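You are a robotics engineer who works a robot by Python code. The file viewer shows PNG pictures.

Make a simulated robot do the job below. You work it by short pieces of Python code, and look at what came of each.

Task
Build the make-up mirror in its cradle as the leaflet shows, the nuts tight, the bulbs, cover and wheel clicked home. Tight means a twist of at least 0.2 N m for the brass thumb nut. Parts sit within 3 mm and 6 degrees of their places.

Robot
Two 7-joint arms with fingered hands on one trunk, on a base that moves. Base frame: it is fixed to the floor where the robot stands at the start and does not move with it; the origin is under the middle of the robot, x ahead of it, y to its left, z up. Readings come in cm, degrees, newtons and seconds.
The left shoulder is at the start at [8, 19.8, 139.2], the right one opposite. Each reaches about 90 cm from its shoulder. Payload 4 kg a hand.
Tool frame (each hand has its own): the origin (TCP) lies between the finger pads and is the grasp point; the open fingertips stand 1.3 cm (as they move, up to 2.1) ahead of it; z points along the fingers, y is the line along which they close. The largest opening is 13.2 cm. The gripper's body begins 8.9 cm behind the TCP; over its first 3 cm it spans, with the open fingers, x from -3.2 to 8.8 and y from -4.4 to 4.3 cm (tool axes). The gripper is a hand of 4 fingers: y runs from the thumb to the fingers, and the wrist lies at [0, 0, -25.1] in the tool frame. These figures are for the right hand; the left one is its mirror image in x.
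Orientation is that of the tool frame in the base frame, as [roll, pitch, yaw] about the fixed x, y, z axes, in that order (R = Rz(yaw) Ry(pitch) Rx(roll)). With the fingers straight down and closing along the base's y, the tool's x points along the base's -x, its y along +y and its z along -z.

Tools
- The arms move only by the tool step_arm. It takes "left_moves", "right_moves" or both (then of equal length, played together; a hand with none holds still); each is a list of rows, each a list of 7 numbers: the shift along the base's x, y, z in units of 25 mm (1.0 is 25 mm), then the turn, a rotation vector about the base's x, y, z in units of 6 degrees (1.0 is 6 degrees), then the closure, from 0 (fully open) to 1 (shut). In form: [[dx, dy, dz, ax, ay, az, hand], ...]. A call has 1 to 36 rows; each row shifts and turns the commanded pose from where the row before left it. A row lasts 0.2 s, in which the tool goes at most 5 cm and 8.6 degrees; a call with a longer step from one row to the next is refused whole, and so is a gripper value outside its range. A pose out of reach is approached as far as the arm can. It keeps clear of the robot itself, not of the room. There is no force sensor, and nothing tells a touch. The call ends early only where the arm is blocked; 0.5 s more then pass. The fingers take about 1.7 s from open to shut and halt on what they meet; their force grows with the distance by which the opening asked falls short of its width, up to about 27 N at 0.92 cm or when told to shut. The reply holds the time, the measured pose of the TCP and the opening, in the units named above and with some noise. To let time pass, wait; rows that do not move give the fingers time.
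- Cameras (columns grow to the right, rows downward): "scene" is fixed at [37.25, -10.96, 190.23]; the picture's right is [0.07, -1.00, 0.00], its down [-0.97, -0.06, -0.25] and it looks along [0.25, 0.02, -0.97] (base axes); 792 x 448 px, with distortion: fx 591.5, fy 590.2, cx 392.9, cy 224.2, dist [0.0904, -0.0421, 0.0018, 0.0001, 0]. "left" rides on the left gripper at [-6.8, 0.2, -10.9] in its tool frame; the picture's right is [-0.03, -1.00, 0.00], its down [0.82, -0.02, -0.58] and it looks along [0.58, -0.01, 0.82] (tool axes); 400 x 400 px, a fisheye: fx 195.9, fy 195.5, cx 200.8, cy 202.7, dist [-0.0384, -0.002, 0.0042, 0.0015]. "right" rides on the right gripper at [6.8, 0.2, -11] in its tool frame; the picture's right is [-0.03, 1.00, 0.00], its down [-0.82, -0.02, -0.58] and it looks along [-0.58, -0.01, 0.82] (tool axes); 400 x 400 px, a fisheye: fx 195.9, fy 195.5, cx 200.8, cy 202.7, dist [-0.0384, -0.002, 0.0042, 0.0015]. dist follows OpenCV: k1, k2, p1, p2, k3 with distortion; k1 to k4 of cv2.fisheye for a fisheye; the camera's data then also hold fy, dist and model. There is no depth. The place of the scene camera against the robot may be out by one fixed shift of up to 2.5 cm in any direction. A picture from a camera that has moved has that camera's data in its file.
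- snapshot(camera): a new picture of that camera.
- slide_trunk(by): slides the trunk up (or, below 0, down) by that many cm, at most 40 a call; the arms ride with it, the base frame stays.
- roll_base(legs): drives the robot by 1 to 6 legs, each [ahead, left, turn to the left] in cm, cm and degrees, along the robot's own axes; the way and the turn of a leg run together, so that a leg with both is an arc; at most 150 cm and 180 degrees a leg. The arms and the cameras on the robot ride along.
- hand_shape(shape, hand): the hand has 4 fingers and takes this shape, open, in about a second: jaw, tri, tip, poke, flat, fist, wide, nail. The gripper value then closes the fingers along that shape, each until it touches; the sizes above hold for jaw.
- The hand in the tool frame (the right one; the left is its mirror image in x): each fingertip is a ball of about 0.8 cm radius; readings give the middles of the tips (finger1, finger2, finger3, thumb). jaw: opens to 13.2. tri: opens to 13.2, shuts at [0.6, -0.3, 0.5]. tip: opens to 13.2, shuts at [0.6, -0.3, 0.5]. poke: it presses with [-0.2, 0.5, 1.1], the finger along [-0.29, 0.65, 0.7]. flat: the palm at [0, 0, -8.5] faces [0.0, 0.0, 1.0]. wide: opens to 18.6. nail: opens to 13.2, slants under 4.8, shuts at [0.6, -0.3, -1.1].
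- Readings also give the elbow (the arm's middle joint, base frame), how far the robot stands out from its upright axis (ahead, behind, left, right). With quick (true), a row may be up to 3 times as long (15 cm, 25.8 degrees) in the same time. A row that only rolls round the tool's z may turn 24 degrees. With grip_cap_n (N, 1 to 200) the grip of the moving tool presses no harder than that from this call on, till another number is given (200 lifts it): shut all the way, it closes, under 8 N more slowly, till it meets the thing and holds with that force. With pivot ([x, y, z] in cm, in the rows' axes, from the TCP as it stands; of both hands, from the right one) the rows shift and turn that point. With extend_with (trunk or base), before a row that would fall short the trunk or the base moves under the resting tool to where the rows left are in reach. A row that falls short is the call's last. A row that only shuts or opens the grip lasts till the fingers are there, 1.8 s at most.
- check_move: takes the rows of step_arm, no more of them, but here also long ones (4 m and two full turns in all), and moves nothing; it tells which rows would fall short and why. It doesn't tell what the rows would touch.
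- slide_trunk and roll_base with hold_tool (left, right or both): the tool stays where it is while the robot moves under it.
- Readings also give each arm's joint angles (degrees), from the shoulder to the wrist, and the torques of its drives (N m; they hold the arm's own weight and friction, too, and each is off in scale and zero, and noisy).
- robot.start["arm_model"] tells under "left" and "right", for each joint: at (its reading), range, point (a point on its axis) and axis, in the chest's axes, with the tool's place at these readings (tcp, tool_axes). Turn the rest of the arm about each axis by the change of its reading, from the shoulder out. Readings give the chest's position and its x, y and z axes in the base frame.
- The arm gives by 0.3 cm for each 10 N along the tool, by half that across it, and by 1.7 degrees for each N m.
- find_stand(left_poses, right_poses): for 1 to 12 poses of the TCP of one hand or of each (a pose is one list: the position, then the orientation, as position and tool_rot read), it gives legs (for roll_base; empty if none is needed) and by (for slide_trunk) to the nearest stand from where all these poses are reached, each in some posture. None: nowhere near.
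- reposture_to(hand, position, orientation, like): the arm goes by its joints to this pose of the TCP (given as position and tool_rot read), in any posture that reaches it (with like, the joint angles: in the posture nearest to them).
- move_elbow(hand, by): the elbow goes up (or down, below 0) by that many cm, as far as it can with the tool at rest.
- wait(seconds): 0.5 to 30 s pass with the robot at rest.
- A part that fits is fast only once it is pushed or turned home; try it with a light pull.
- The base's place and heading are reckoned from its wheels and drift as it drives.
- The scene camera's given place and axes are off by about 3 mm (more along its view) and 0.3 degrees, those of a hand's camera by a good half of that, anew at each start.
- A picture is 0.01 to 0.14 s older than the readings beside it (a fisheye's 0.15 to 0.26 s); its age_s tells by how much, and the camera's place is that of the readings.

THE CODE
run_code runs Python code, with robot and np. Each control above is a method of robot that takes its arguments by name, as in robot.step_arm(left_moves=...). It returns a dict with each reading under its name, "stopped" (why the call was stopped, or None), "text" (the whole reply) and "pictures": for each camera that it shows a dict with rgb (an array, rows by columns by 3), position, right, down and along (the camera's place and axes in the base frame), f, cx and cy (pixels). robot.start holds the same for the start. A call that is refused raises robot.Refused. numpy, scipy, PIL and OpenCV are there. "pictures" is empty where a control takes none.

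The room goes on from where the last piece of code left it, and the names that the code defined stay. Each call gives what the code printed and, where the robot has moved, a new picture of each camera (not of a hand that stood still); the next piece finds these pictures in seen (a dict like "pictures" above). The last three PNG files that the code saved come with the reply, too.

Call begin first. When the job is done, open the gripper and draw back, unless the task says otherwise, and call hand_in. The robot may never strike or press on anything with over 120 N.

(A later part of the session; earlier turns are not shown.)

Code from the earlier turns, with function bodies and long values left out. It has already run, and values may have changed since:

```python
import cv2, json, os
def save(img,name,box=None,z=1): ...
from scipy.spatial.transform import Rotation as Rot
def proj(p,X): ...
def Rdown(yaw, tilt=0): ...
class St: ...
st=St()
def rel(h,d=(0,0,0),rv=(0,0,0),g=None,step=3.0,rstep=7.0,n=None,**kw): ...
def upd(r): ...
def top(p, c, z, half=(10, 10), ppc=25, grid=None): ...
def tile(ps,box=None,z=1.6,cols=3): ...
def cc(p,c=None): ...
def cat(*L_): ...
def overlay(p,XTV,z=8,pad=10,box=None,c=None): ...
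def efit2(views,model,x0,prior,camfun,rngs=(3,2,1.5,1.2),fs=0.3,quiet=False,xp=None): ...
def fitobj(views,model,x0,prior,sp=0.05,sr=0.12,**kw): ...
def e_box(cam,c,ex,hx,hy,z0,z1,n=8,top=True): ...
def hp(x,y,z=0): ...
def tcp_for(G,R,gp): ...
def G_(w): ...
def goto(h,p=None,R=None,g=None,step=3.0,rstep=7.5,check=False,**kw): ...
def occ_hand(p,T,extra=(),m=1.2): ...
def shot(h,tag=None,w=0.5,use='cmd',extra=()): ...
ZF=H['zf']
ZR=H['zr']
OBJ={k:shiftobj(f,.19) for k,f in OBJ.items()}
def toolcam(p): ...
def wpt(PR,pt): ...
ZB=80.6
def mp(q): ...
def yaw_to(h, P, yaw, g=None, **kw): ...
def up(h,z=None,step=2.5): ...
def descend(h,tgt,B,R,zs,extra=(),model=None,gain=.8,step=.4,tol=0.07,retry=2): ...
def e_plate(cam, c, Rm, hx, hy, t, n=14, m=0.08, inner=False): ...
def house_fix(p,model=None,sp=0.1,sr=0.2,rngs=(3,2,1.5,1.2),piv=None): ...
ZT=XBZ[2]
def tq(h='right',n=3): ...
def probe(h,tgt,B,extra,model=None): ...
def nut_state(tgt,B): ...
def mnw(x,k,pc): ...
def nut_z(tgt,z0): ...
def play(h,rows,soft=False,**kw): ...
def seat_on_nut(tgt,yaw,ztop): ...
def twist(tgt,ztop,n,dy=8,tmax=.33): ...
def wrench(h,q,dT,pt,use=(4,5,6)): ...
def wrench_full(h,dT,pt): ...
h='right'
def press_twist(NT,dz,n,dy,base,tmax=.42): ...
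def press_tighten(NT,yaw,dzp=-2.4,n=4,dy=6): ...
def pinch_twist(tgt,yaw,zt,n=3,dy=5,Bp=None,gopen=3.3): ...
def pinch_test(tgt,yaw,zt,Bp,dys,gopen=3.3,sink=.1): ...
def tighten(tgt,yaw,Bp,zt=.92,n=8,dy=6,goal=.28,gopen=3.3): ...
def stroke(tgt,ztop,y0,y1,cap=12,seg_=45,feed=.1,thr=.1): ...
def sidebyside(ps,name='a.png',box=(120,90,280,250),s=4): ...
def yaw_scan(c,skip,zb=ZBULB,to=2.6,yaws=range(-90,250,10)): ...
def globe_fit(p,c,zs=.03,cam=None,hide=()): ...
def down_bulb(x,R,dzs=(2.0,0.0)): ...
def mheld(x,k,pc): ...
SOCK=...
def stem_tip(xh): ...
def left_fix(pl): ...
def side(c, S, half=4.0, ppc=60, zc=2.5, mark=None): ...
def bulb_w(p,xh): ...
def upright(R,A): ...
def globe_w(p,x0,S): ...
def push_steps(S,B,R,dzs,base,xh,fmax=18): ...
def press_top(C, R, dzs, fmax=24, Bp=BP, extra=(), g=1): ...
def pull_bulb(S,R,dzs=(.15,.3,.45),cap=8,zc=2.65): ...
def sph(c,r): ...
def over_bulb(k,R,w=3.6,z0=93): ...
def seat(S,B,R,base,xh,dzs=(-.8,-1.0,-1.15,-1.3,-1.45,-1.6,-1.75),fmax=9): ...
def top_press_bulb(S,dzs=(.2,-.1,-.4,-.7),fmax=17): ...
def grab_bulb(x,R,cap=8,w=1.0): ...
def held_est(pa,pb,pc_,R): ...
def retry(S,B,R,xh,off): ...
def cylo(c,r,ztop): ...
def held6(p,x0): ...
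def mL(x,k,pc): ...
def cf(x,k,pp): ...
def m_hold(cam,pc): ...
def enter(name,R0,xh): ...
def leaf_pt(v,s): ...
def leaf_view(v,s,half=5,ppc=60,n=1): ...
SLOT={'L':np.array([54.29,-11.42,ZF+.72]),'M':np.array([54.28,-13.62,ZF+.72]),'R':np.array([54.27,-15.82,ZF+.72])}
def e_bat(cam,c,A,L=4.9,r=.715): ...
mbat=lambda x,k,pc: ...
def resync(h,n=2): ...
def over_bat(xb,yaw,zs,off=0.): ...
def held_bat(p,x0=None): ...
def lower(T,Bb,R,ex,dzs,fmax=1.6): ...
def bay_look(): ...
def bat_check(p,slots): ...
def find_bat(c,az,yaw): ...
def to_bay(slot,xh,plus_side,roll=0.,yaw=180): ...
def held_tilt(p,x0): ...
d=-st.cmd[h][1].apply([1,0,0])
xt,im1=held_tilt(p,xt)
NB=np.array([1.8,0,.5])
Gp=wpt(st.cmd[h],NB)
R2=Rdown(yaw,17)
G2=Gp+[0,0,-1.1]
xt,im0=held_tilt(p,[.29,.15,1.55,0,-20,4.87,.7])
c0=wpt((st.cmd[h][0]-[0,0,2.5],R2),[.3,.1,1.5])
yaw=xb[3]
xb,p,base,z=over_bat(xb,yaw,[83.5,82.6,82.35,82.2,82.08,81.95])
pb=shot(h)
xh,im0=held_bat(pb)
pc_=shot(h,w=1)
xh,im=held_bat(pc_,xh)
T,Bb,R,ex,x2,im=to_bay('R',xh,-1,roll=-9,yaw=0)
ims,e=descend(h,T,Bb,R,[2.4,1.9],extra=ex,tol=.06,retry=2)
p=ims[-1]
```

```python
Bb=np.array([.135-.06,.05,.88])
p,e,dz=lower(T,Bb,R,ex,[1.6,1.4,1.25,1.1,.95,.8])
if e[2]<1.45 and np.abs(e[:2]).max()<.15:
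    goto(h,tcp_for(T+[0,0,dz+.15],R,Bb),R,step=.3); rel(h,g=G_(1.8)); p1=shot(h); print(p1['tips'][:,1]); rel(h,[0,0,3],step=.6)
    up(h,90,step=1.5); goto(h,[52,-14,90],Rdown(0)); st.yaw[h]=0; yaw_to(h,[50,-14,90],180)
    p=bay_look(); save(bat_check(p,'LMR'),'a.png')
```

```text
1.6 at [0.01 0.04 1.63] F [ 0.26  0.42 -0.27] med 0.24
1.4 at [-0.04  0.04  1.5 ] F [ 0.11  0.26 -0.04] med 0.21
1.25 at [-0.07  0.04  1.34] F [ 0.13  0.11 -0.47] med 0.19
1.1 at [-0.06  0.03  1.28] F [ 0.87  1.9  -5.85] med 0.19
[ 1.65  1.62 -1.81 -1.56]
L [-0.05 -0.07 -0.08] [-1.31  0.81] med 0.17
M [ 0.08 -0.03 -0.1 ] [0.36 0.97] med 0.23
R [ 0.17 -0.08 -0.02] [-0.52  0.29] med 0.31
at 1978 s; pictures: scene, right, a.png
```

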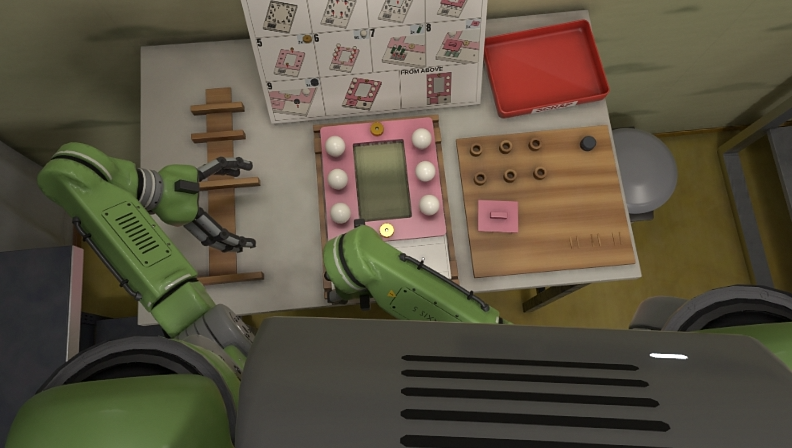

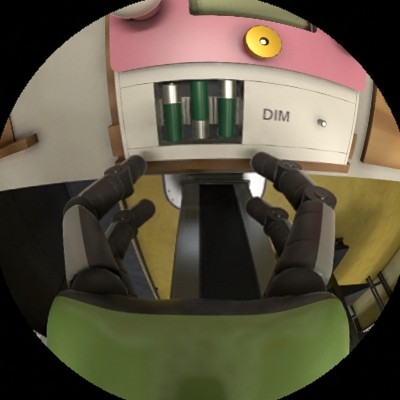

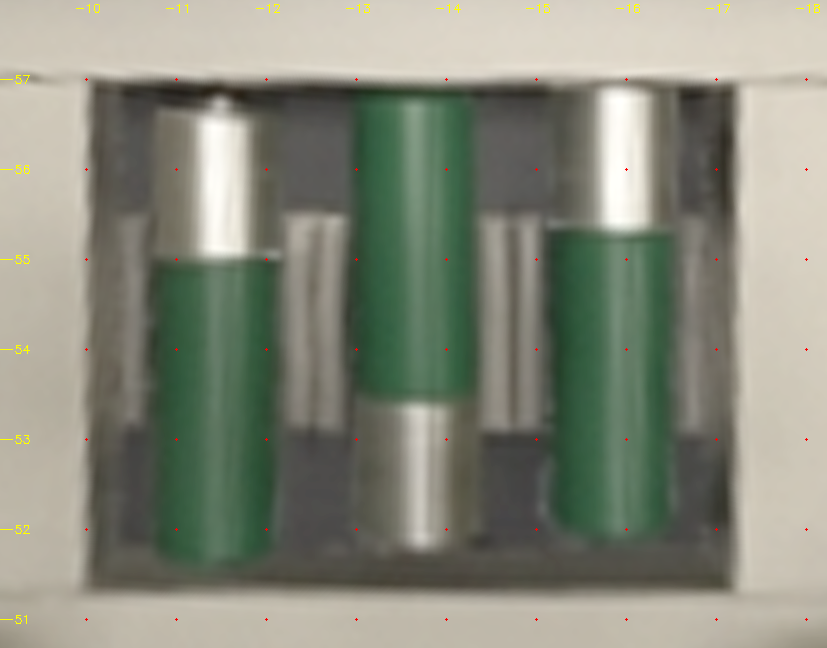

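```python
def bat_u(p):
    q=p['cam']; o={}
    for s,sg in (('L',1),('M',-1),('R',1)):
        us=np.arange(-2,2,.01); X=np.c_[SLOT[s][0]+us,np.full(len(us),SLOT[s][1]-.05),np.full(len(us),ZF+1.37)]; g=0
        for dv in (-.3,-.2,.2,.3):
            uv=proj(q,X+[0,dv,0]).astype(np.float32); c=cv2.remap(p['rgb'].astype(np.float32),uv[None,:,0],uv[None,:,1],cv2.INTER_LINEAR)[0]; g=g+c[:,0]
        g=g/4; gr=np.gradient(np.convolve(g,np.ones(15)/15,'same'))*sg; gr[:15]=0; gr[-15:]=0; o[s]=round(float(us[gr.argmax()]-sg*.87),2)
    return o
print(bat_u(p))
def drag_bat(s,du,fz=2.5):
    up(h,88,step=1.5); rel(h,g=1,grip_cap_n=200); yaw_to(h,[54,-14.5,88],90); R=Rdown(90,10); T=np.array(st.r['right_fingertips'])
    Bp=np.array([1.8,T[[0,3],1].mean(),1.55]); C=SLOT[s]+[-du/2,-.05,.7]
    goto(h,tcp_for(C+[0,0,1.5],R,Bp),R,step=1)
    for k in range(3):
        p,e,c=probe(h,C+[0,0,1.5 if k==0 else .5],Bp,()); P_,R_=st.cmd[h]; st.cmd[h]=(P_+e*.8,R_); goto(h,tcp_for(C+[0,0,.5],R,Bp),R,step=.5)
    base=tq(h,2)
    for dz in (.25,.1,0,-.1,-.2,-.3,-.4):
        goto(h,tcp_for(C+[0,0,dz],R,Bp),R,step=.2); p,e,c=probe(h,C,Bp,()); F=wrench_full(h,tq(h,1)-base,C); print(dz,e,F[:3])
        if F[2]<-fz: break
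    p0=p; e0=e
    for k in range(1,6):
        rel(h,[np.sign(du)*.12,0,0]); p,e,c=probe(h,C,Bp,()); F=wrench_full(h,tq(h,1)-base,C); print(' drag',k,e-e0,F[:3])
        if abs((e-e0)[0])>=abs(du)-.04: break
    rel(h,[-np.sign(du)*.05,0,.25],step=.3); rel(h,[0,0,2],step=.7)
    save(tile([p0,p],box=(150,110,250,210),z=5,cols=2),'b.png')
    up(h,88,step=1.5); goto(h,[50,-14,88],Rdown(90)); yaw_to(h,[50,-14,88],180)
    p=bay_look(); print(bat_u(p)); save(bat_check(p,'LMR'),'a.png'); return p
p=drag_bat('R',-.27)
```

```text
{'L': -0.09, 'M': 0.13, 'R': 0.24}
0.25 [ 0.06 -0.02  0.2 ] [-0.02 -0.13  0.12]
0.1 [0.03 0.07 0.08] [ 0.03 -0.04  1.  ]
0 [ 0.05  0.04 -0.01] [ 0.23  0.07 -0.16]
-0.1 [ 0.05  0.03 -0.01] [ 0.47  0.37 -0.6 ]
-0.2 [ 0.07 -0.01 -0.14] [ 0.2   0.06 -0.43]
-0.3 [ 0.07  0.03 -0.17] [ 1.31  1.62 -5.83]
 drag 1 [-0.06  0.01  0.  ] [-0.66  0.92 -3.61]
 drag 2 [-0.15  0.03 -0.  ] [-0.44  0.42 -3.29]
 drag 3 [-0.36 -0.05 -0.05] [-0.06  0.07 -2.82]
{'L': -0.08, 'M': 0.14, 'R': 0.07}
L [-0.04 -0.08 -0.04] [-1.9   0.38] med 0.17
M [ 0.09 -0.05 -0.07] [ 0.98 -0.81] med 0.23
R [ 0.09  0.06 -0.09] [-1.13 -0.05] med 0.26
at 2011 s; pictures: scene, right, b.png, a.png
```

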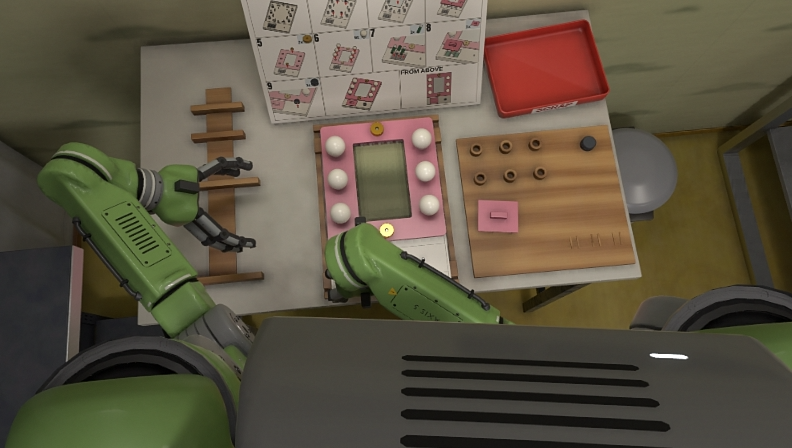

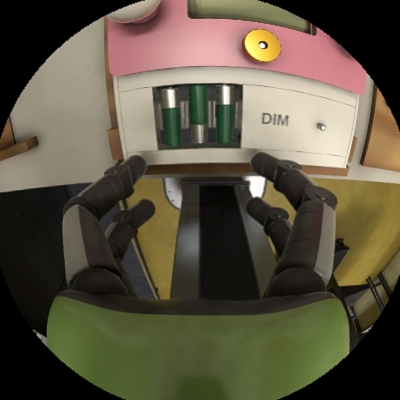

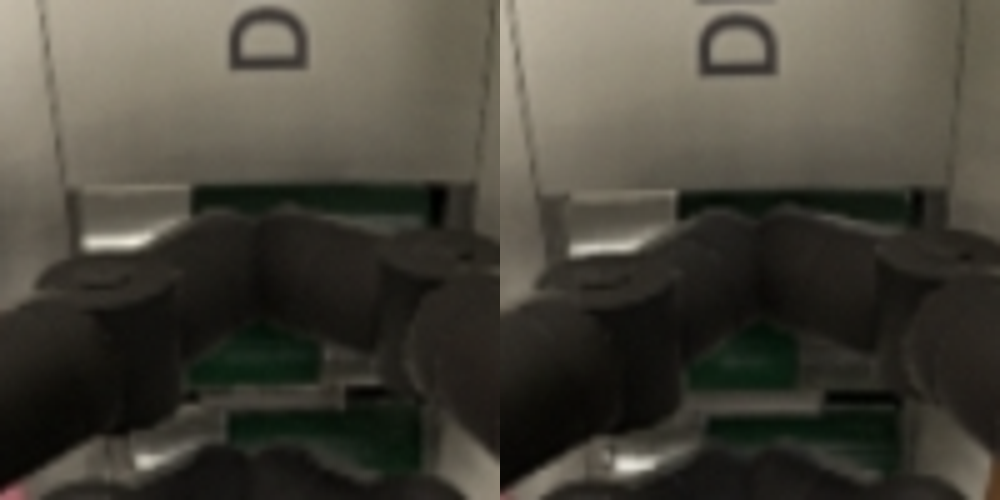

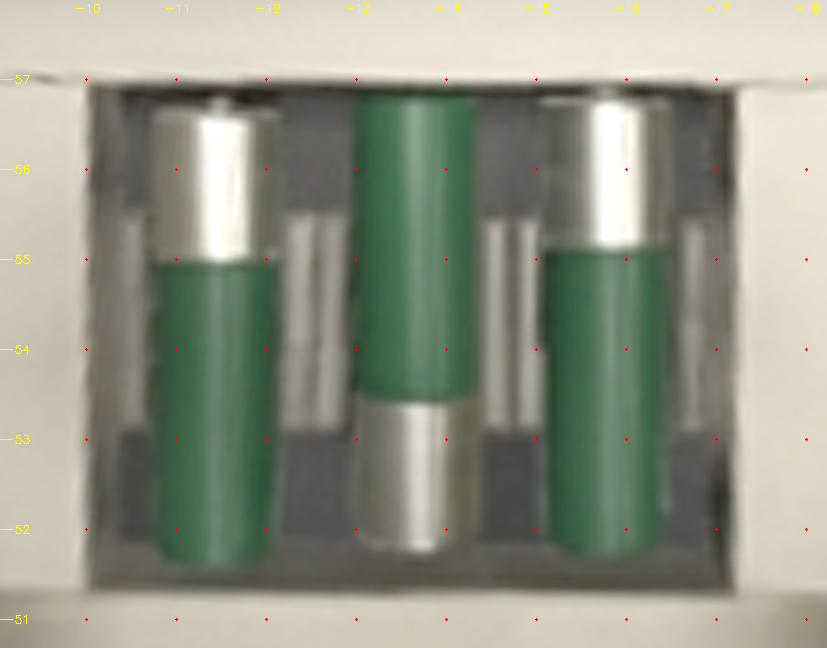

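```python
up(h,90.5,step=2); yaw_to(h,[56,-30,90.5],130,g=G_(9)); yaw_to(h,[61.3,-37.5,87],82); p=resync(h); pc1=p
goto(h,[61.3,-47,88],Rdown(82,0)); goto(h,[61,-46.5,86],Rdown(85,35),rstep=5); pc2=shot(h,use='meas'); print(st.r['right_joint angles'])
save(tile([pc1],box=(140,80,260,200),z=6,cols=1),'a.png')
uv=proj(cc(pc2),np.array([[61.3,-39.6,81]]))[0].astype(int); print(uv)
save(np.rot90(tile([pc2],box=(uv[0]-60,uv[1]-35,uv[0]+60,uv[1]+35),z=10,cols=1),2).copy(),'b.png')
```

```text
[35.1, -11.4, 30.5, 71.8, 158.3, 137.9, -78.1]
[203 177]
at 2021 s; pictures: scene, right, a.png, b.png
```

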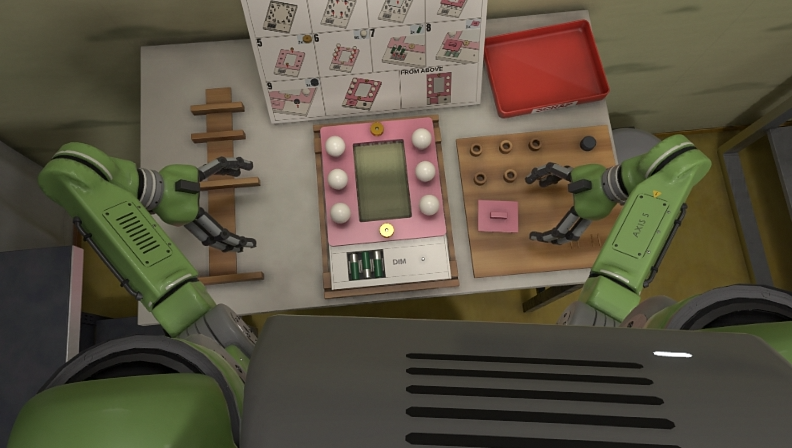

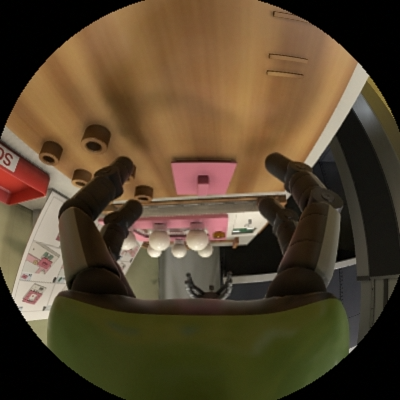

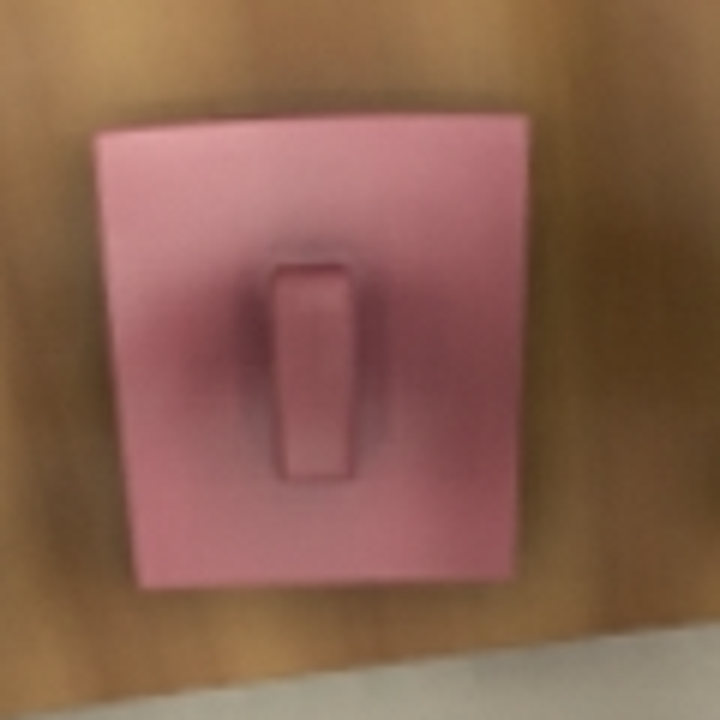

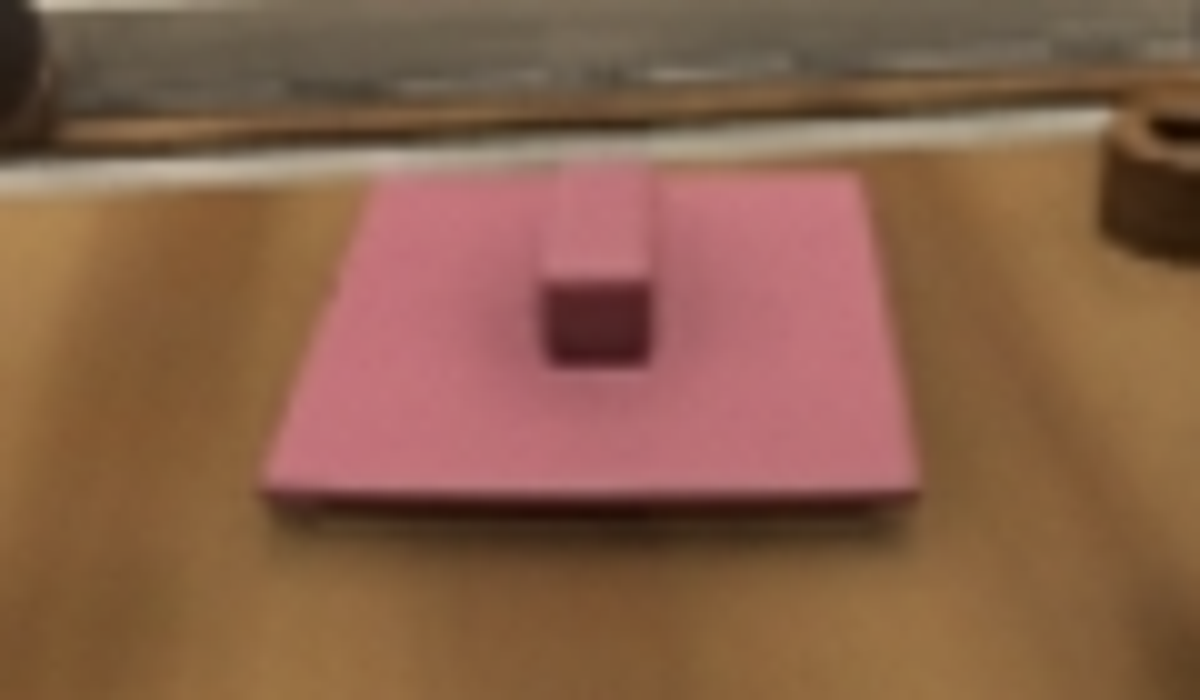

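```python
def e_cover(cam,c,Rm,d):
    hx,hy,t,gx,gy,gh=d; c=np.array(c,float)
    o=e_plate(cam,c,Rm,hx,hy,t); X,T,v=o
    # handle in the cover's own axes
    cl=Rm.T@(cam-c); X2,T2,v2=e_box(cl,[0,0],[1,0],gx,gy,0,gh,n=6)
    # hide the plate's edge behind the handle
    Xl=(X-c)@Rm; hid=np.zeros(len(X),bool)
    for s in np.linspace(0,.3,30):
        Y=Xl+(cl-Xl)*s; hid|=(np.abs(Y[:,0])<gx+.15)&(np.abs(Y[:,1])<gy+.15)&(Y[:,2]>0)&(Y[:,2]<gh+.15)
    return cat((X,T,v&~hid),(c+X2@Rm.T,T2@Rm.T,v2))
mcov=lambda x,k,pc: e_cover(pc['position'],x[:3],Rot.from_euler('z',x[3],degrees=True).as_matrix(),x[4:10])
for q in (pc1,pc2): q['occ']=None
xc=fitobj([mp(pc1),mp(pc2)],mcov,[61.35,-39.5,81.2,-8.5,3.05,3.8,.3,.55,1.6,1.1],[.5,.5,.3,3,.3,.3,.05,.2,.3,.3],rngs=(5,3,2,1.5,1.2)); print(xc,st.sd[:10])
save(np.hstack([overlay(c,mcov(xc,0,c),z=700,pad=8) for c in st.cams]),'a.png')
```

```text
fit n 185 med|r| 0.22
[ 61.46 -39.61  81.58  -8.17   3.03   3.7    0.25   0.52   1.7    0.9 ] [0.04 0.06 0.07 0.14 0.01 0.02 0.02 0.01 0.01 0.02]
at 2021 s; pictures: a.png
```

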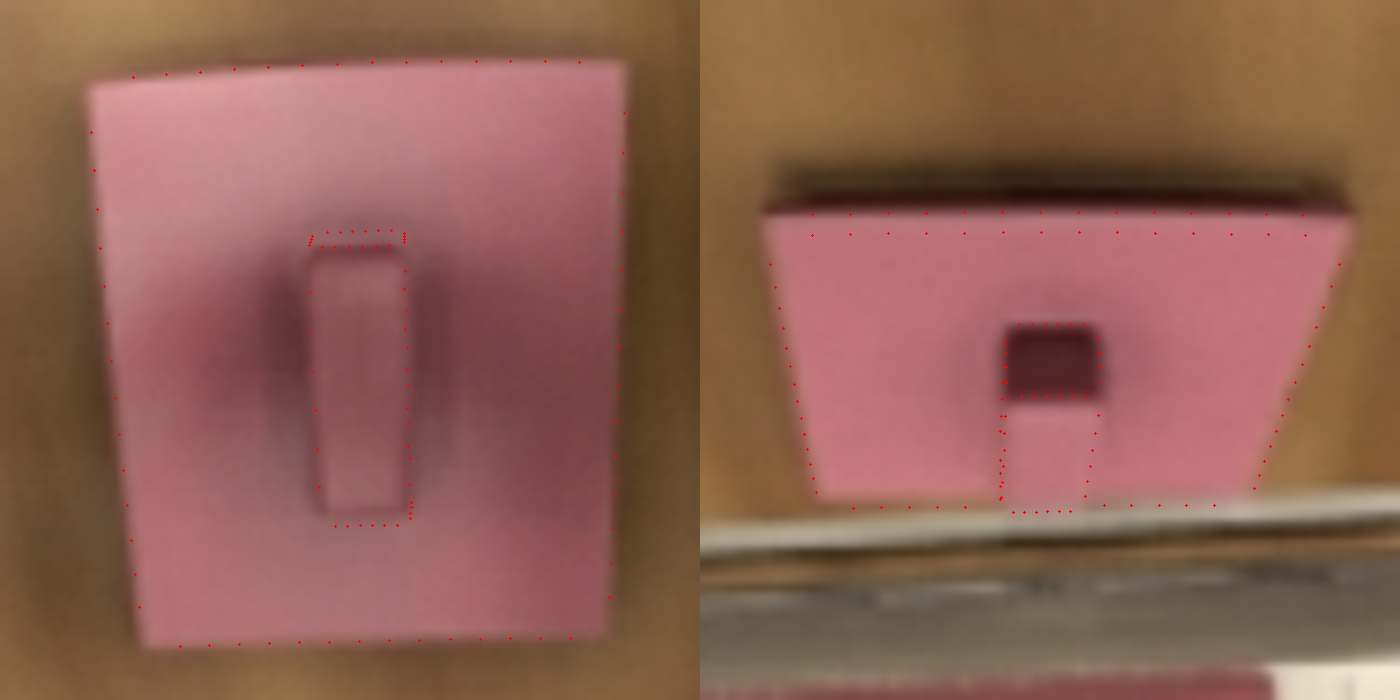

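```python
xc=fitobj([mp(pc1),mp(pc2)],mcov,[61.46,-39.6,81.3,-8.2,3.08,3.78,.25,.55,1.55,1.05],[.5,.5,.3,3,.3,.3,.05,.2,.3,.3],rngs=(2,1.5,1.2,1.2)); print(xc,st.sd[:10],st.pert)
save(np.hstack([overlay(c,mcov(xc,0,c),z=700,pad=8) for c in st.cams]),'a.png')
```

```text
fit n 208 med|r| 0.18
[ 61.47 -39.55  81.32  -8.18   3.09   3.78   0.32   0.53   1.58   1.11] [0.04 0.06 0.07 0.14 0.01 0.02 0.01 0.01 0.01 0.01] [[-0.01 -0.01  0.01 -0.04  0.08  0.02]
 [ 0.01  0.01 -0.01 -0.1   0.04 -0.03]]
at 2021 s; pictures: a.png
```

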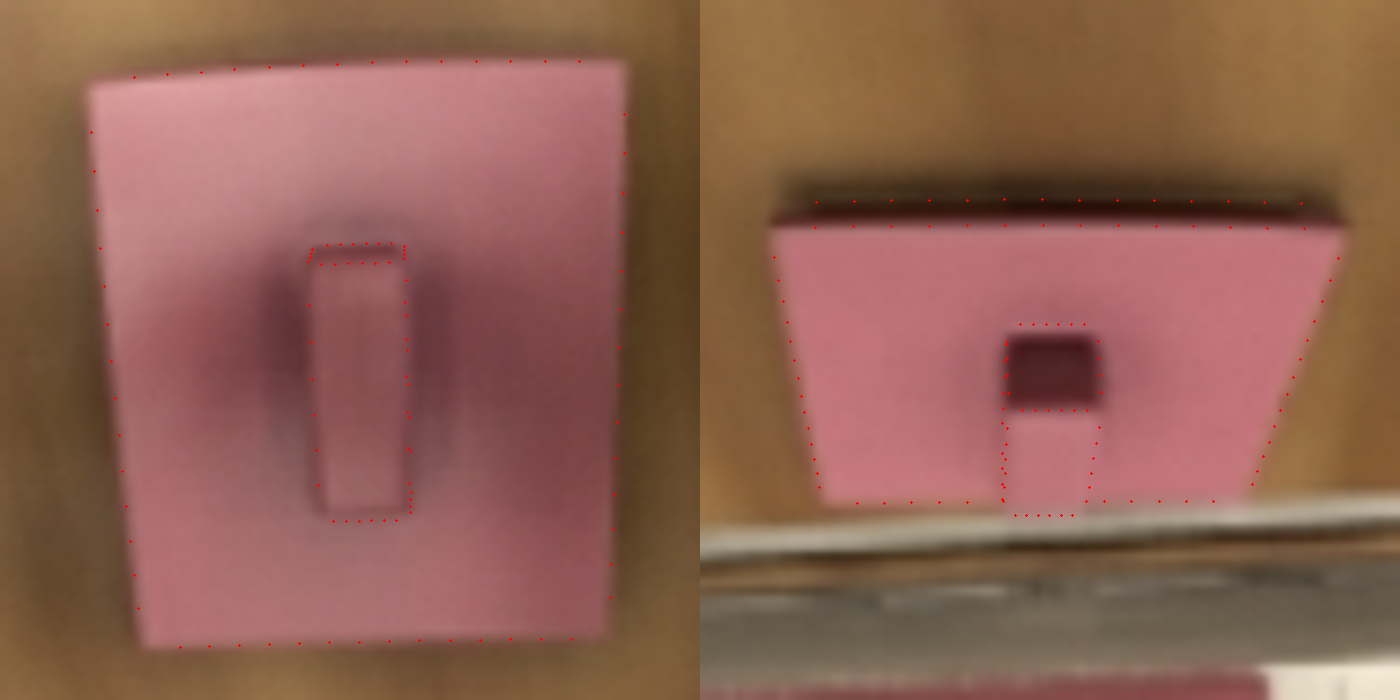

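```python
CD=np.array([3.09,3.78,.28,.53,1.52,1.03])
mcov4=lambda x,k,pc: e_cover(pc['position'],x[:3],Rot.from_euler('z',x[3],degrees=True).as_matrix(),CD)
def plate_only(cam,c,Rm):
    X,T,v=e_cover(cam,c,Rm,CD); v=v.copy(); v[8*14:]=False; return X,T,v
mcovp=lambda x,k,pc: plate_only(pc['position'],x[:3],Rot.from_euler('z',x[3],degrees=True).as_matrix())
xc=xc[:4]; yaw=90+xc[3]; R=Rdown(yaw); st.yaw[h]=yaw; gp=np.array([0,.05,0])
goto(h,[61,-45,88],Rdown(85,20),rstep=5); goto(h,[xc[0],xc[1],87],R,g=G_(2.6),rstep=5); goto(h,[xc[0],xc[1],85],R,step=1); p=resync(h); base=tq(h,2)
for z in (85,83.8,83.25,83.05,82.92,82.8,82.68):
    goto(h,tcp_for([xc[0],xc[1],z],R,gp),R,step=.6); p=shot(h)
    xn=efit2([p],mcovp,xc,[.3,.3,.1,2],lambda x,k,p:cc(p),rngs=(3,2,1.5,1.2),quiet=True); F=wrench_full(h,tq(h,1)-base,st.cmd[h][0]); print(z,xn,'med %.2f n %d'%(st.med,st.n),p['dev'][:3],'F',F[:3]); xc=np.r_[xn[:2],xc[2],xn[3]]
    if F[2]<-1.5: break
save(overlay(p,mcov4(xn,0,cc(p)),z=700,pad=8),'a.png')
```

```text
85 [ 61.44 -39.52  81.17  -8.  ] med 0.24 n 33 [0.03 0.03 0.06] F [-0.09 -0.02  0.62]
83.8 [ 61.42 -39.47  81.21  -7.71] med 0.28 n 33 [ 0.02 -0.02  0.1 ] F [ 0.1  -0.07 -0.26]
83.25 [ 61.33 -39.54  81.21  -7.79] med 0.25 n 32 [0.18 0.03 0.18] F [ 0.11 -0.04 -0.52]
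83.05 [ 61.36 -39.47  81.19  -7.65] med 0.15 n 30 [0.18 0.03 0.09] F [ 0.    0.22 -0.7 ]
82.92 [ 61.39 -39.4   81.08  -7.64] med 0.17 n 30 [ 0.14 -0.05  0.22] F [ 0.19 -0.05 -0.48]
82.8 [ 61.42 -39.39  81.19  -7.59] med 0.17 n 32 [ 0.02 -0.01  0.15] F [-0.47  0.21 -1.48]
82.68 [ 61.43 -39.39  81.1   -7.97] med 0.20 n 32 [0.13 0.   0.25] F [-0.21  0.82 -3.73]
at 2038 s; pictures: scene, right, a.png
```

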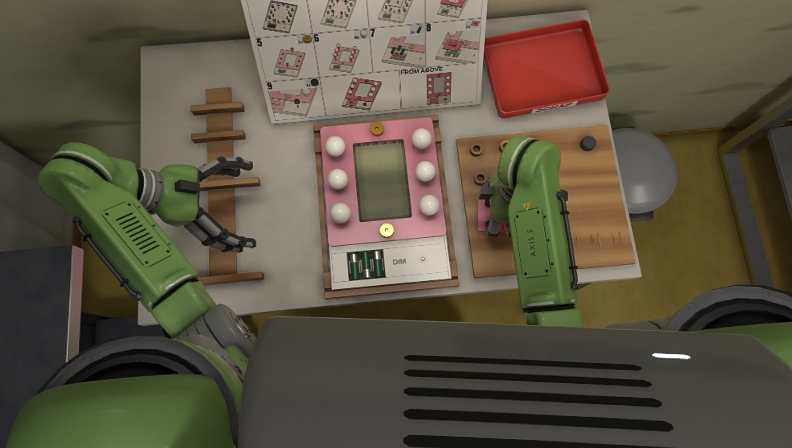

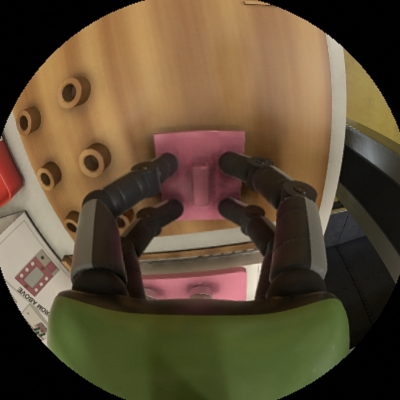

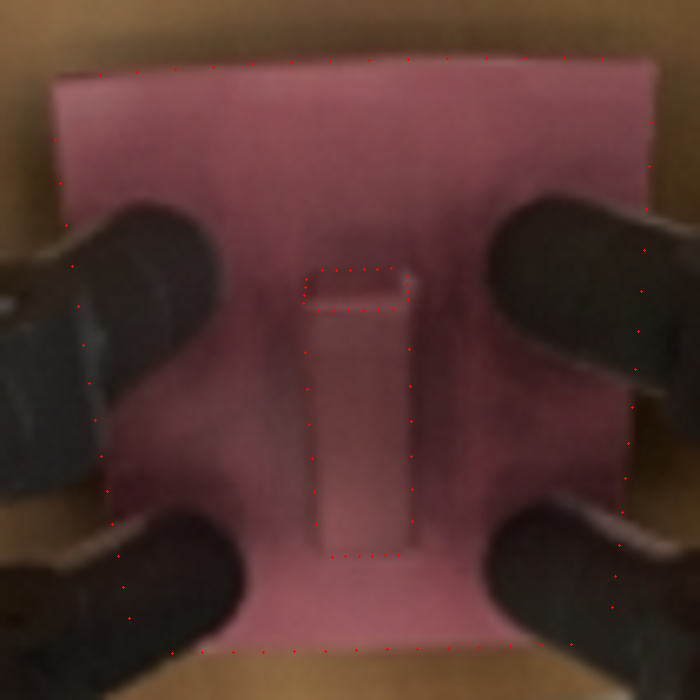

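```python
R0C=np.array([[0,1,0],[1,0,0],[0,0,-1.]]).T   # cover axes in the tool frame: x along tool y, y along tool x, z up
def cov_R(x): return Rot.from_rotvec(np.radians(x[3:6])).as_matrix()@R0C
mcovh=lambda x,k,pc: plate_only(pc['position'],x[:3],cov_R(x))
def held_cov(p,x0):
    q=toolcam(p); q['occ']=occ_hand(p,p['tips'],(),m=1.1)
    x=efit2([q],mcovh,x0,[.3,.3,.06,1.5,1.5,2],lambda x,k,p:p,rngs=(3,2,1.5,1.2),quiet=True); print('held',x,'med %.2f n %d'%(st.med,st.n),p['tips'][:,1])
    return x,overlay(q,e_cover(q['position'],x[:3],cov_R(x),CD),z=600,box=(140,115,260,235))
goto(h,tcp_for([xc[0],xc[1],82.87],R,gp),R,step=.3); rel(h,g=1,grip_cap_n=8); pb=shot(h); xh,im0=held_cov(pb,[0,.05,1.66,0,0,0])
rel(h,[0,0,.8],step=.4); pc_=shot(h,w=2); xh,im=held_cov(pc_,xh); save(np.hstack([im0,im]),'a.png')
```

```text
held [ 0.05  0.18  1.68 -0.17  0.62 -0.25] med 0.15 n 27 [ 1.31  1.2  -1.09 -0.99]
held [ 0.05  0.18  1.65 -0.08  0.14 -0.37] med 0.21 n 28 [ 1.16  1.2  -1.09 -0.99]
at 2044 s; pictures: scene, right, a.png
```

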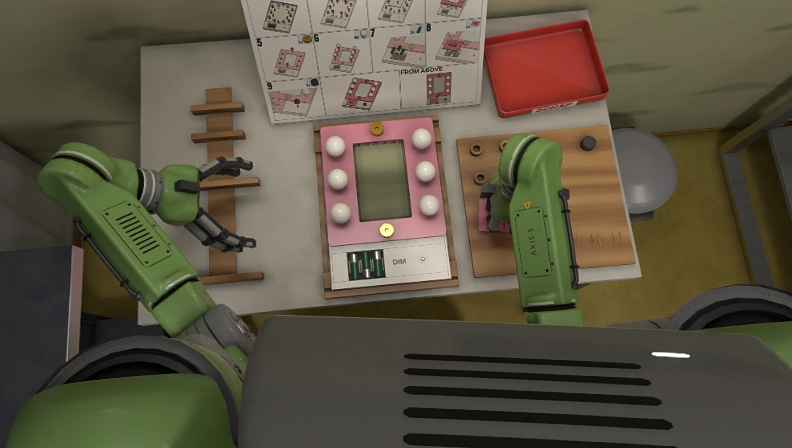

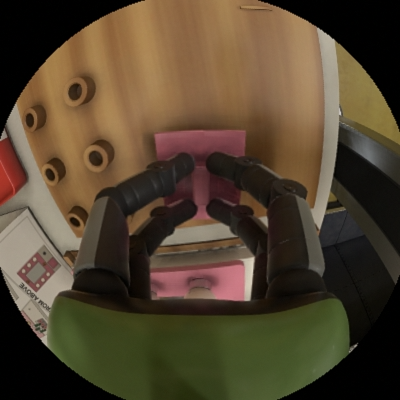

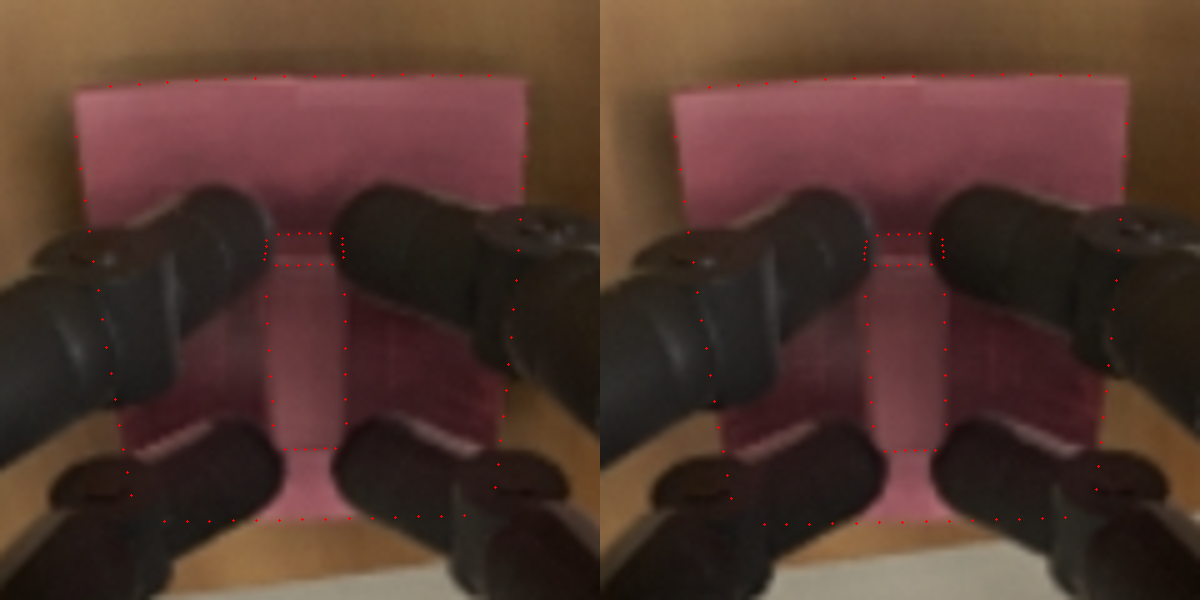

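```python
pc_=shot(h,w=6); x2,im=held_cov(pc_,xh)
assert np.abs(x2[:3]-xh[:3]).max()<.1 and (pc_['tips'][[0,1],1]-pc_['tips'][[3,2],1]).min()>1.9
xh=(xh+x2)/2
TC=np.array([54.28,-13.63,ZR+.28])
def cov_R_for(xh): 
    # tool orientation that makes the cover level and square with the housing
    return Rot.from_matrix(Rot.from_euler('z',-.21+180,degrees=True).as_matrix()@cov_R(np.r_[xh[:3],0,0,xh[5]]).T)
R=cov_R_for(xh); print(np.degrees((R*Rdown(90).inv()).as_rotvec()))
Bc=xh[:3].copy(); P=tcp_for(TC+[0,0,2.5],R,Bc)
up(h,86.5,step=1); goto(h,[54.3,-38,86.5],R,step=1.5); goto(h,[P[0],P[1],86.5],R,step=2); st.yaw[h]=90
exc=[(a,b,1.7,1.3) for a in (-2.9,-1,1,2.9) for b in (-2.2,0,2.2)]
for k in range(2):
    p,e,c=probe(h,TC+[0,0,2.5],Bc,exc); print('err',e,'med %.2f n %d'%(st.med,st.n),p['d']); P_,R_=st.cmd[h]; st.cmd[h]=(P_+e*.9,R_); goto(h,P,R,step=.5)
p=shot(h,extra=exc); house_fix(p); x2,im=held_cov(p,xh); pl=shot('left'); cl=left_fix2=cc(mp(pl))
q=p['cam']; save(np.hstack([im,overlay(q,st.hm(q['position'],q),z=600,box=(60,30,340,310))]),'a.png')
uv=proj(cl,TC[None]+[0,0,1.5])[0].astype(int); save(np.rot90(tile([pl],box=(uv[0]-40,uv[1]-25,uv[0]+40,uv[1]+25),z=12,cols=1),2).copy(),'b.png')
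```

```text
held [ 0.06  0.17  1.66  0.03  0.36 -0.28] med 0.13 n 27 [ 1.16  1.2  -1.09 -0.95]
[ 0.    0.   -0.54]
err [ 0.    0.06 -0.23] med 0.25 n 130 [-0.01 -0.06 -0.09 -0.27 -0.09 -0.19]
err [-0.01 -0.03  0.02] med 0.20 n 125 [-0.   -0.03 -0.04 -0.18 -0.06 -0.03]
fix [-0.03 -0.    0.04 -0.59  0.21 -0.35] vs meas [ 0.01 -0.01 -0.04 -0.25 -0.09 -0.11] med 0.21 n 121
held [0.16 0.22 1.53 0.44 0.9  0.2 ] med 0.37 n 26 [ 1.16  1.2  -1.09 -1.15]
at 2058 s; pictures: scene, right, a.png, b.png
```

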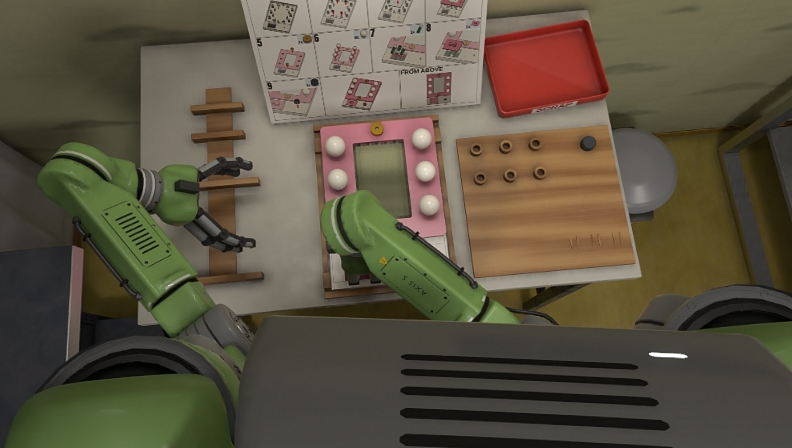

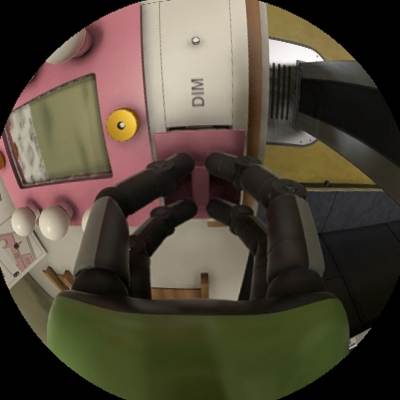

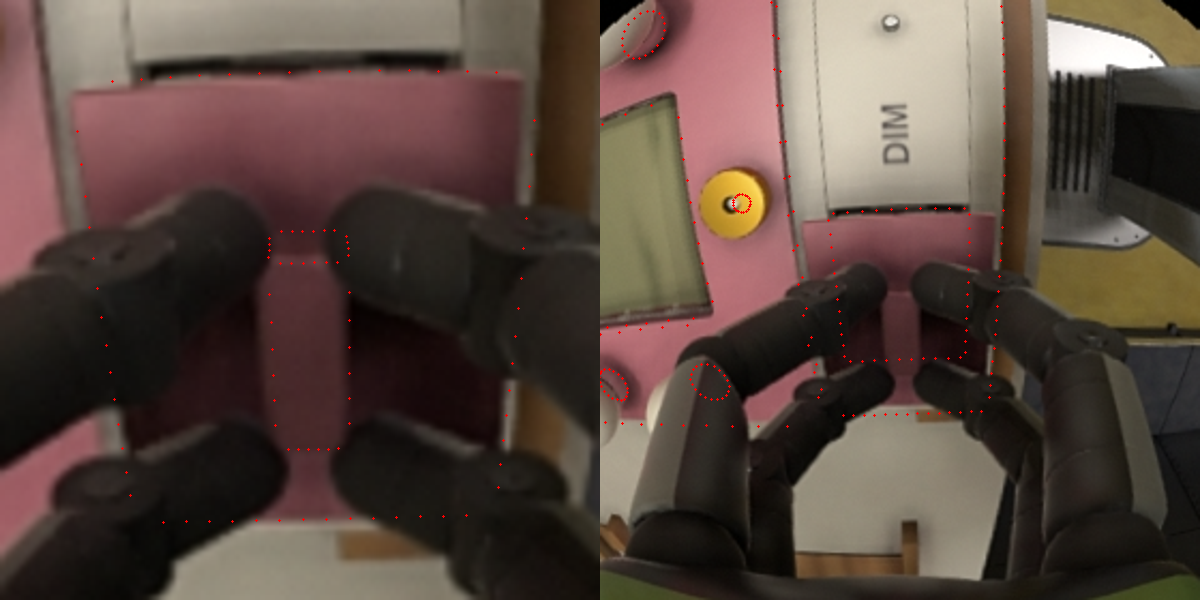

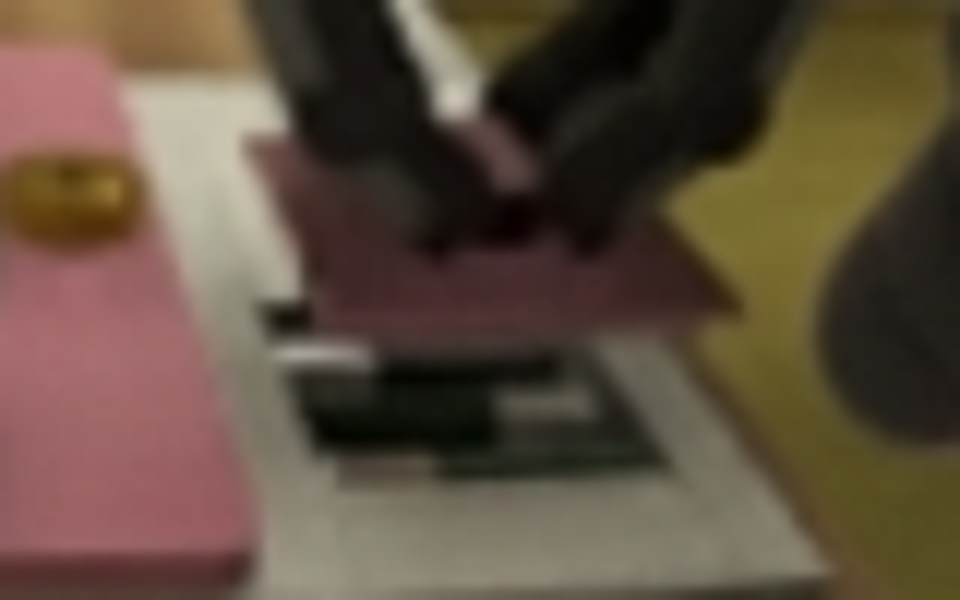

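```python
Bc=np.array([.055,.14,1.66])
ims,e=descend(h,TC,Bc,R,[1.3,.8],extra=exc,tol=.05,retry=2); print(np.degrees((ims[-1]['true'][1]*R.inv()).as_rotvec()))
p,e,dz=lower(TC,Bc,R,exc,[.6,.45,.3,.15,0,-.15],fmax=2.5)
q=p['cam']; im=top(q,TC[:2],TC[2]+max(e[2],0),half=(4.5,5.5),ppc=70,grid=1)
pl=shot('left'); cl=cc(mp(pl)); uv=proj(cl,TC[None])[0].astype(int); save(np.rot90(tile([pl],box=(uv[0]-40,uv[1]-25,uv[0]+40,uv[1]+25),z=12,cols=1),2).copy(),'b.png'); save(im,'a.png')
```

```text
dz 1.3 err [0.1  0.05 0.26] med 0.25
 dz 1.3 err [0.08 0.05 0.27] med 0.24
 dz 1.3 err [-0.06 -0.06  0.33] med 0.21
held up
[-0.65  0.2  -0.33]
0.6 at [-0.11  0.16  1.08] F [-0.29 -0.28  0.55] med 0.32
0.45 at [-0.1   0.11  0.93] F [ 0.15 -0.02 -0.09] med 0.27
0.3 at [-0.12  0.12  0.76] F [ 0.04  0.05 -0.13] med 0.29
0.15 at [-0.04  0.05  0.62] F [ 0.11  0.34 -0.22] med 0.28
0 at [-0.11  0.26  0.42] F [ 0.1   0.37 -2.39] med 0.31
-0.15 at [-0.1   0.18  0.33] F [-0.72 -0.1  -1.69] med 0.30
at 2073 s; pictures: scene, right, b.png, a.png
```

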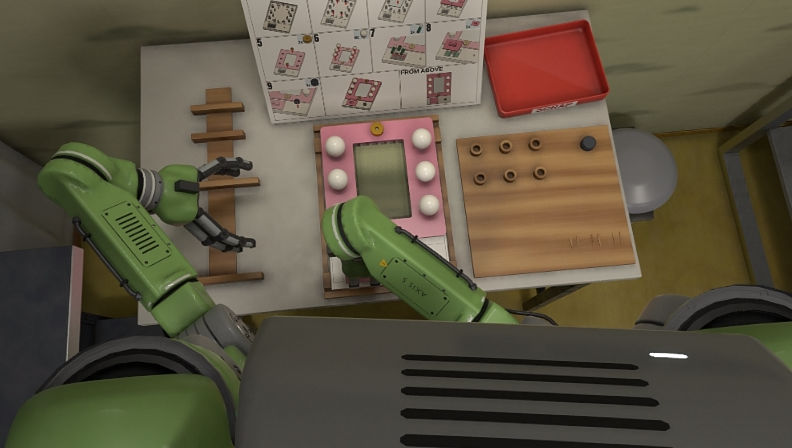

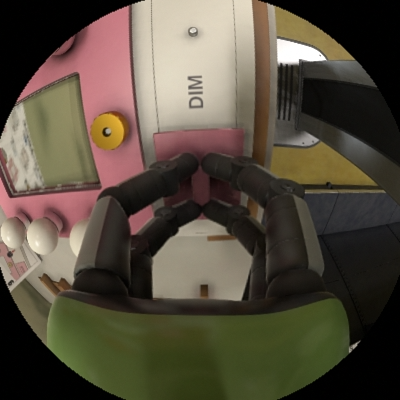

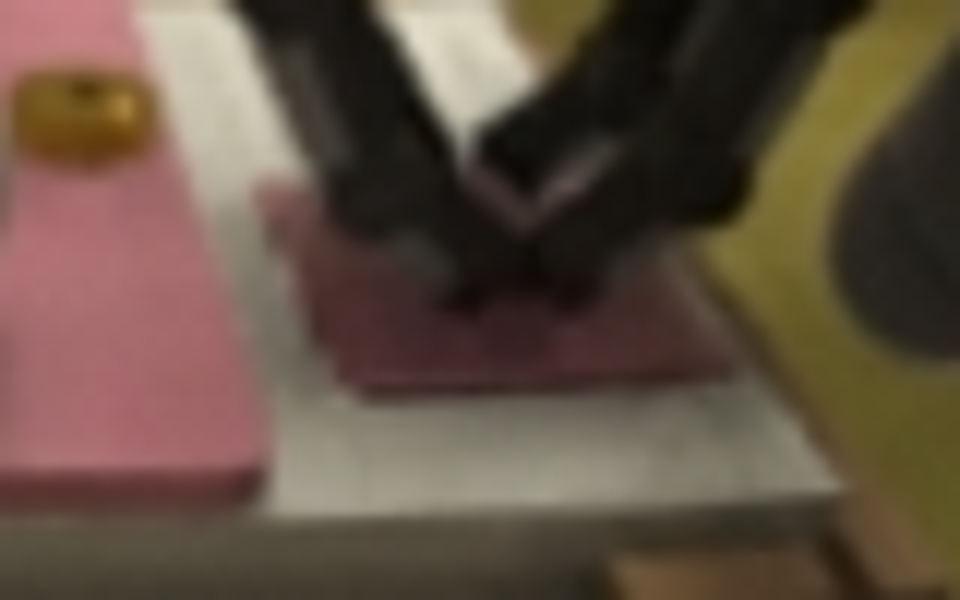

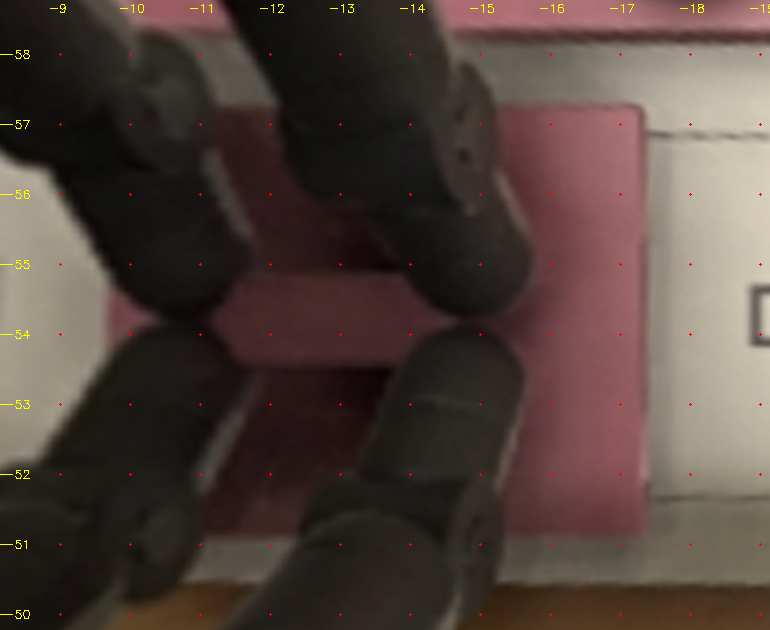

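```python
print(p['tips'],p['d'],p['dev'])
rel(h,[0,0,.12]); rel(h,g=G_(3)); rel(h,[0,0,2],step=.6)
def hm_nobay(cam,pc):
    X,T,v=st.hm0(cam,pc); v=v.copy()
    # drop what the cover, bulbs and nuts now hide
    v&=~((np.abs(X[:,0]-TC[0])<3.3)&(np.abs(X[:,1]-TC[1])<4.0))
    for S_ in SOCK.values(): v&=np.linalg.norm(X[:,:2]-S_[:2],axis=1)>1.4
    for n_ in (hp(10.2,0),hp(-10.2,0)): v&=np.linalg.norm(X[:,:2]-n_[:2],axis=1)>1.0
    dd=X-cam
    for c_,r_ in [(S_+[0,0,2.7],2.15) for S_ in SOCK.values()]+[(S_+[0,0,.8],1.6) for S_ in SOCK.values()]+[(hp(s,0)*[1,1,0]+[0,0,ZT+.7],1.4) for s in (10.2,-10.2)]:
        t=np.clip((dd@(c_-cam))/(dd*dd).sum(1),0,1); v&=np.linalg.norm(cam+dd*t[:,None]-c_,axis=1)>r_
    t=(ZR+.4-cam[2])/dd[:,2]; Y=cam+dd*t[:,None]; v&=~((t<1)&(np.abs(Y[:,0]-TC[0])<3.35)&(np.abs(Y[:,1]-TC[1])<4.05))
    return X,T,v
if not hasattr(st,'hm0'): st.hm0=st.hm
st.hm=hm_nobay
goto(h,[54.3,-10.5,86.5],Rdown(90),g=G_(9)); pD=shot(h); house_fix(pD); q=dict(pD['cam']); q['occ']=pD['occ']
mcov6=lambda x,k,pc: plate_only(pc['position'],x[:3],Rot.from_rotvec(np.radians(x[3:6])).as_matrix())
xd=efit2([q],mcov6,[*TC,0,0,0],[.3,.3,.3,3,3,3],lambda x,k,p:p,rngs=(4,3,2,1.5,1.2)); print(xd-np.r_[TC,0,0,-.21],st.sd)
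save(overlay(q,cat(mcov6(xd,0,q),st.hm(q['position'],q)),z=900,box=(110,50,290,230)),'a.png')
pl=shot('left'); cl=cc(mp(pl)); uv=proj(cl,TC[None])[0].astype(int); save(np.rot90(tile([pl],box=(uv[0]-40,uv[1]-25,uv[0]+40,uv[1]+25),z=12,cols=1),2).copy(),'b.png')
```

```text
[[ 1.82  0.88  0.38]
 [-1.78  0.91  0.41]
 [-1.78 -0.64  0.42]
 [ 1.88 -0.65  0.4 ]] [ 0.04  0.06  0.02  0.23  0.33 -0.1 ] [-0.11  0.11  0.45 -0.35  0.24 -0.18]
fix [-0.13  0.16  0.39 -0.1   0.36 -0.34] vs meas [ 0.03  0.04 -0.01  0.28  0.09 -0.11] med 0.19 n 97
fit n 56 med|r| 0.16
[-0.24  0.04  0.13  7.73  0.21  3.78] [0.01 0.01 0.03 0.87 1.26 0.18]
at 2078 s; pictures: scene, right, a.png, b.png
```

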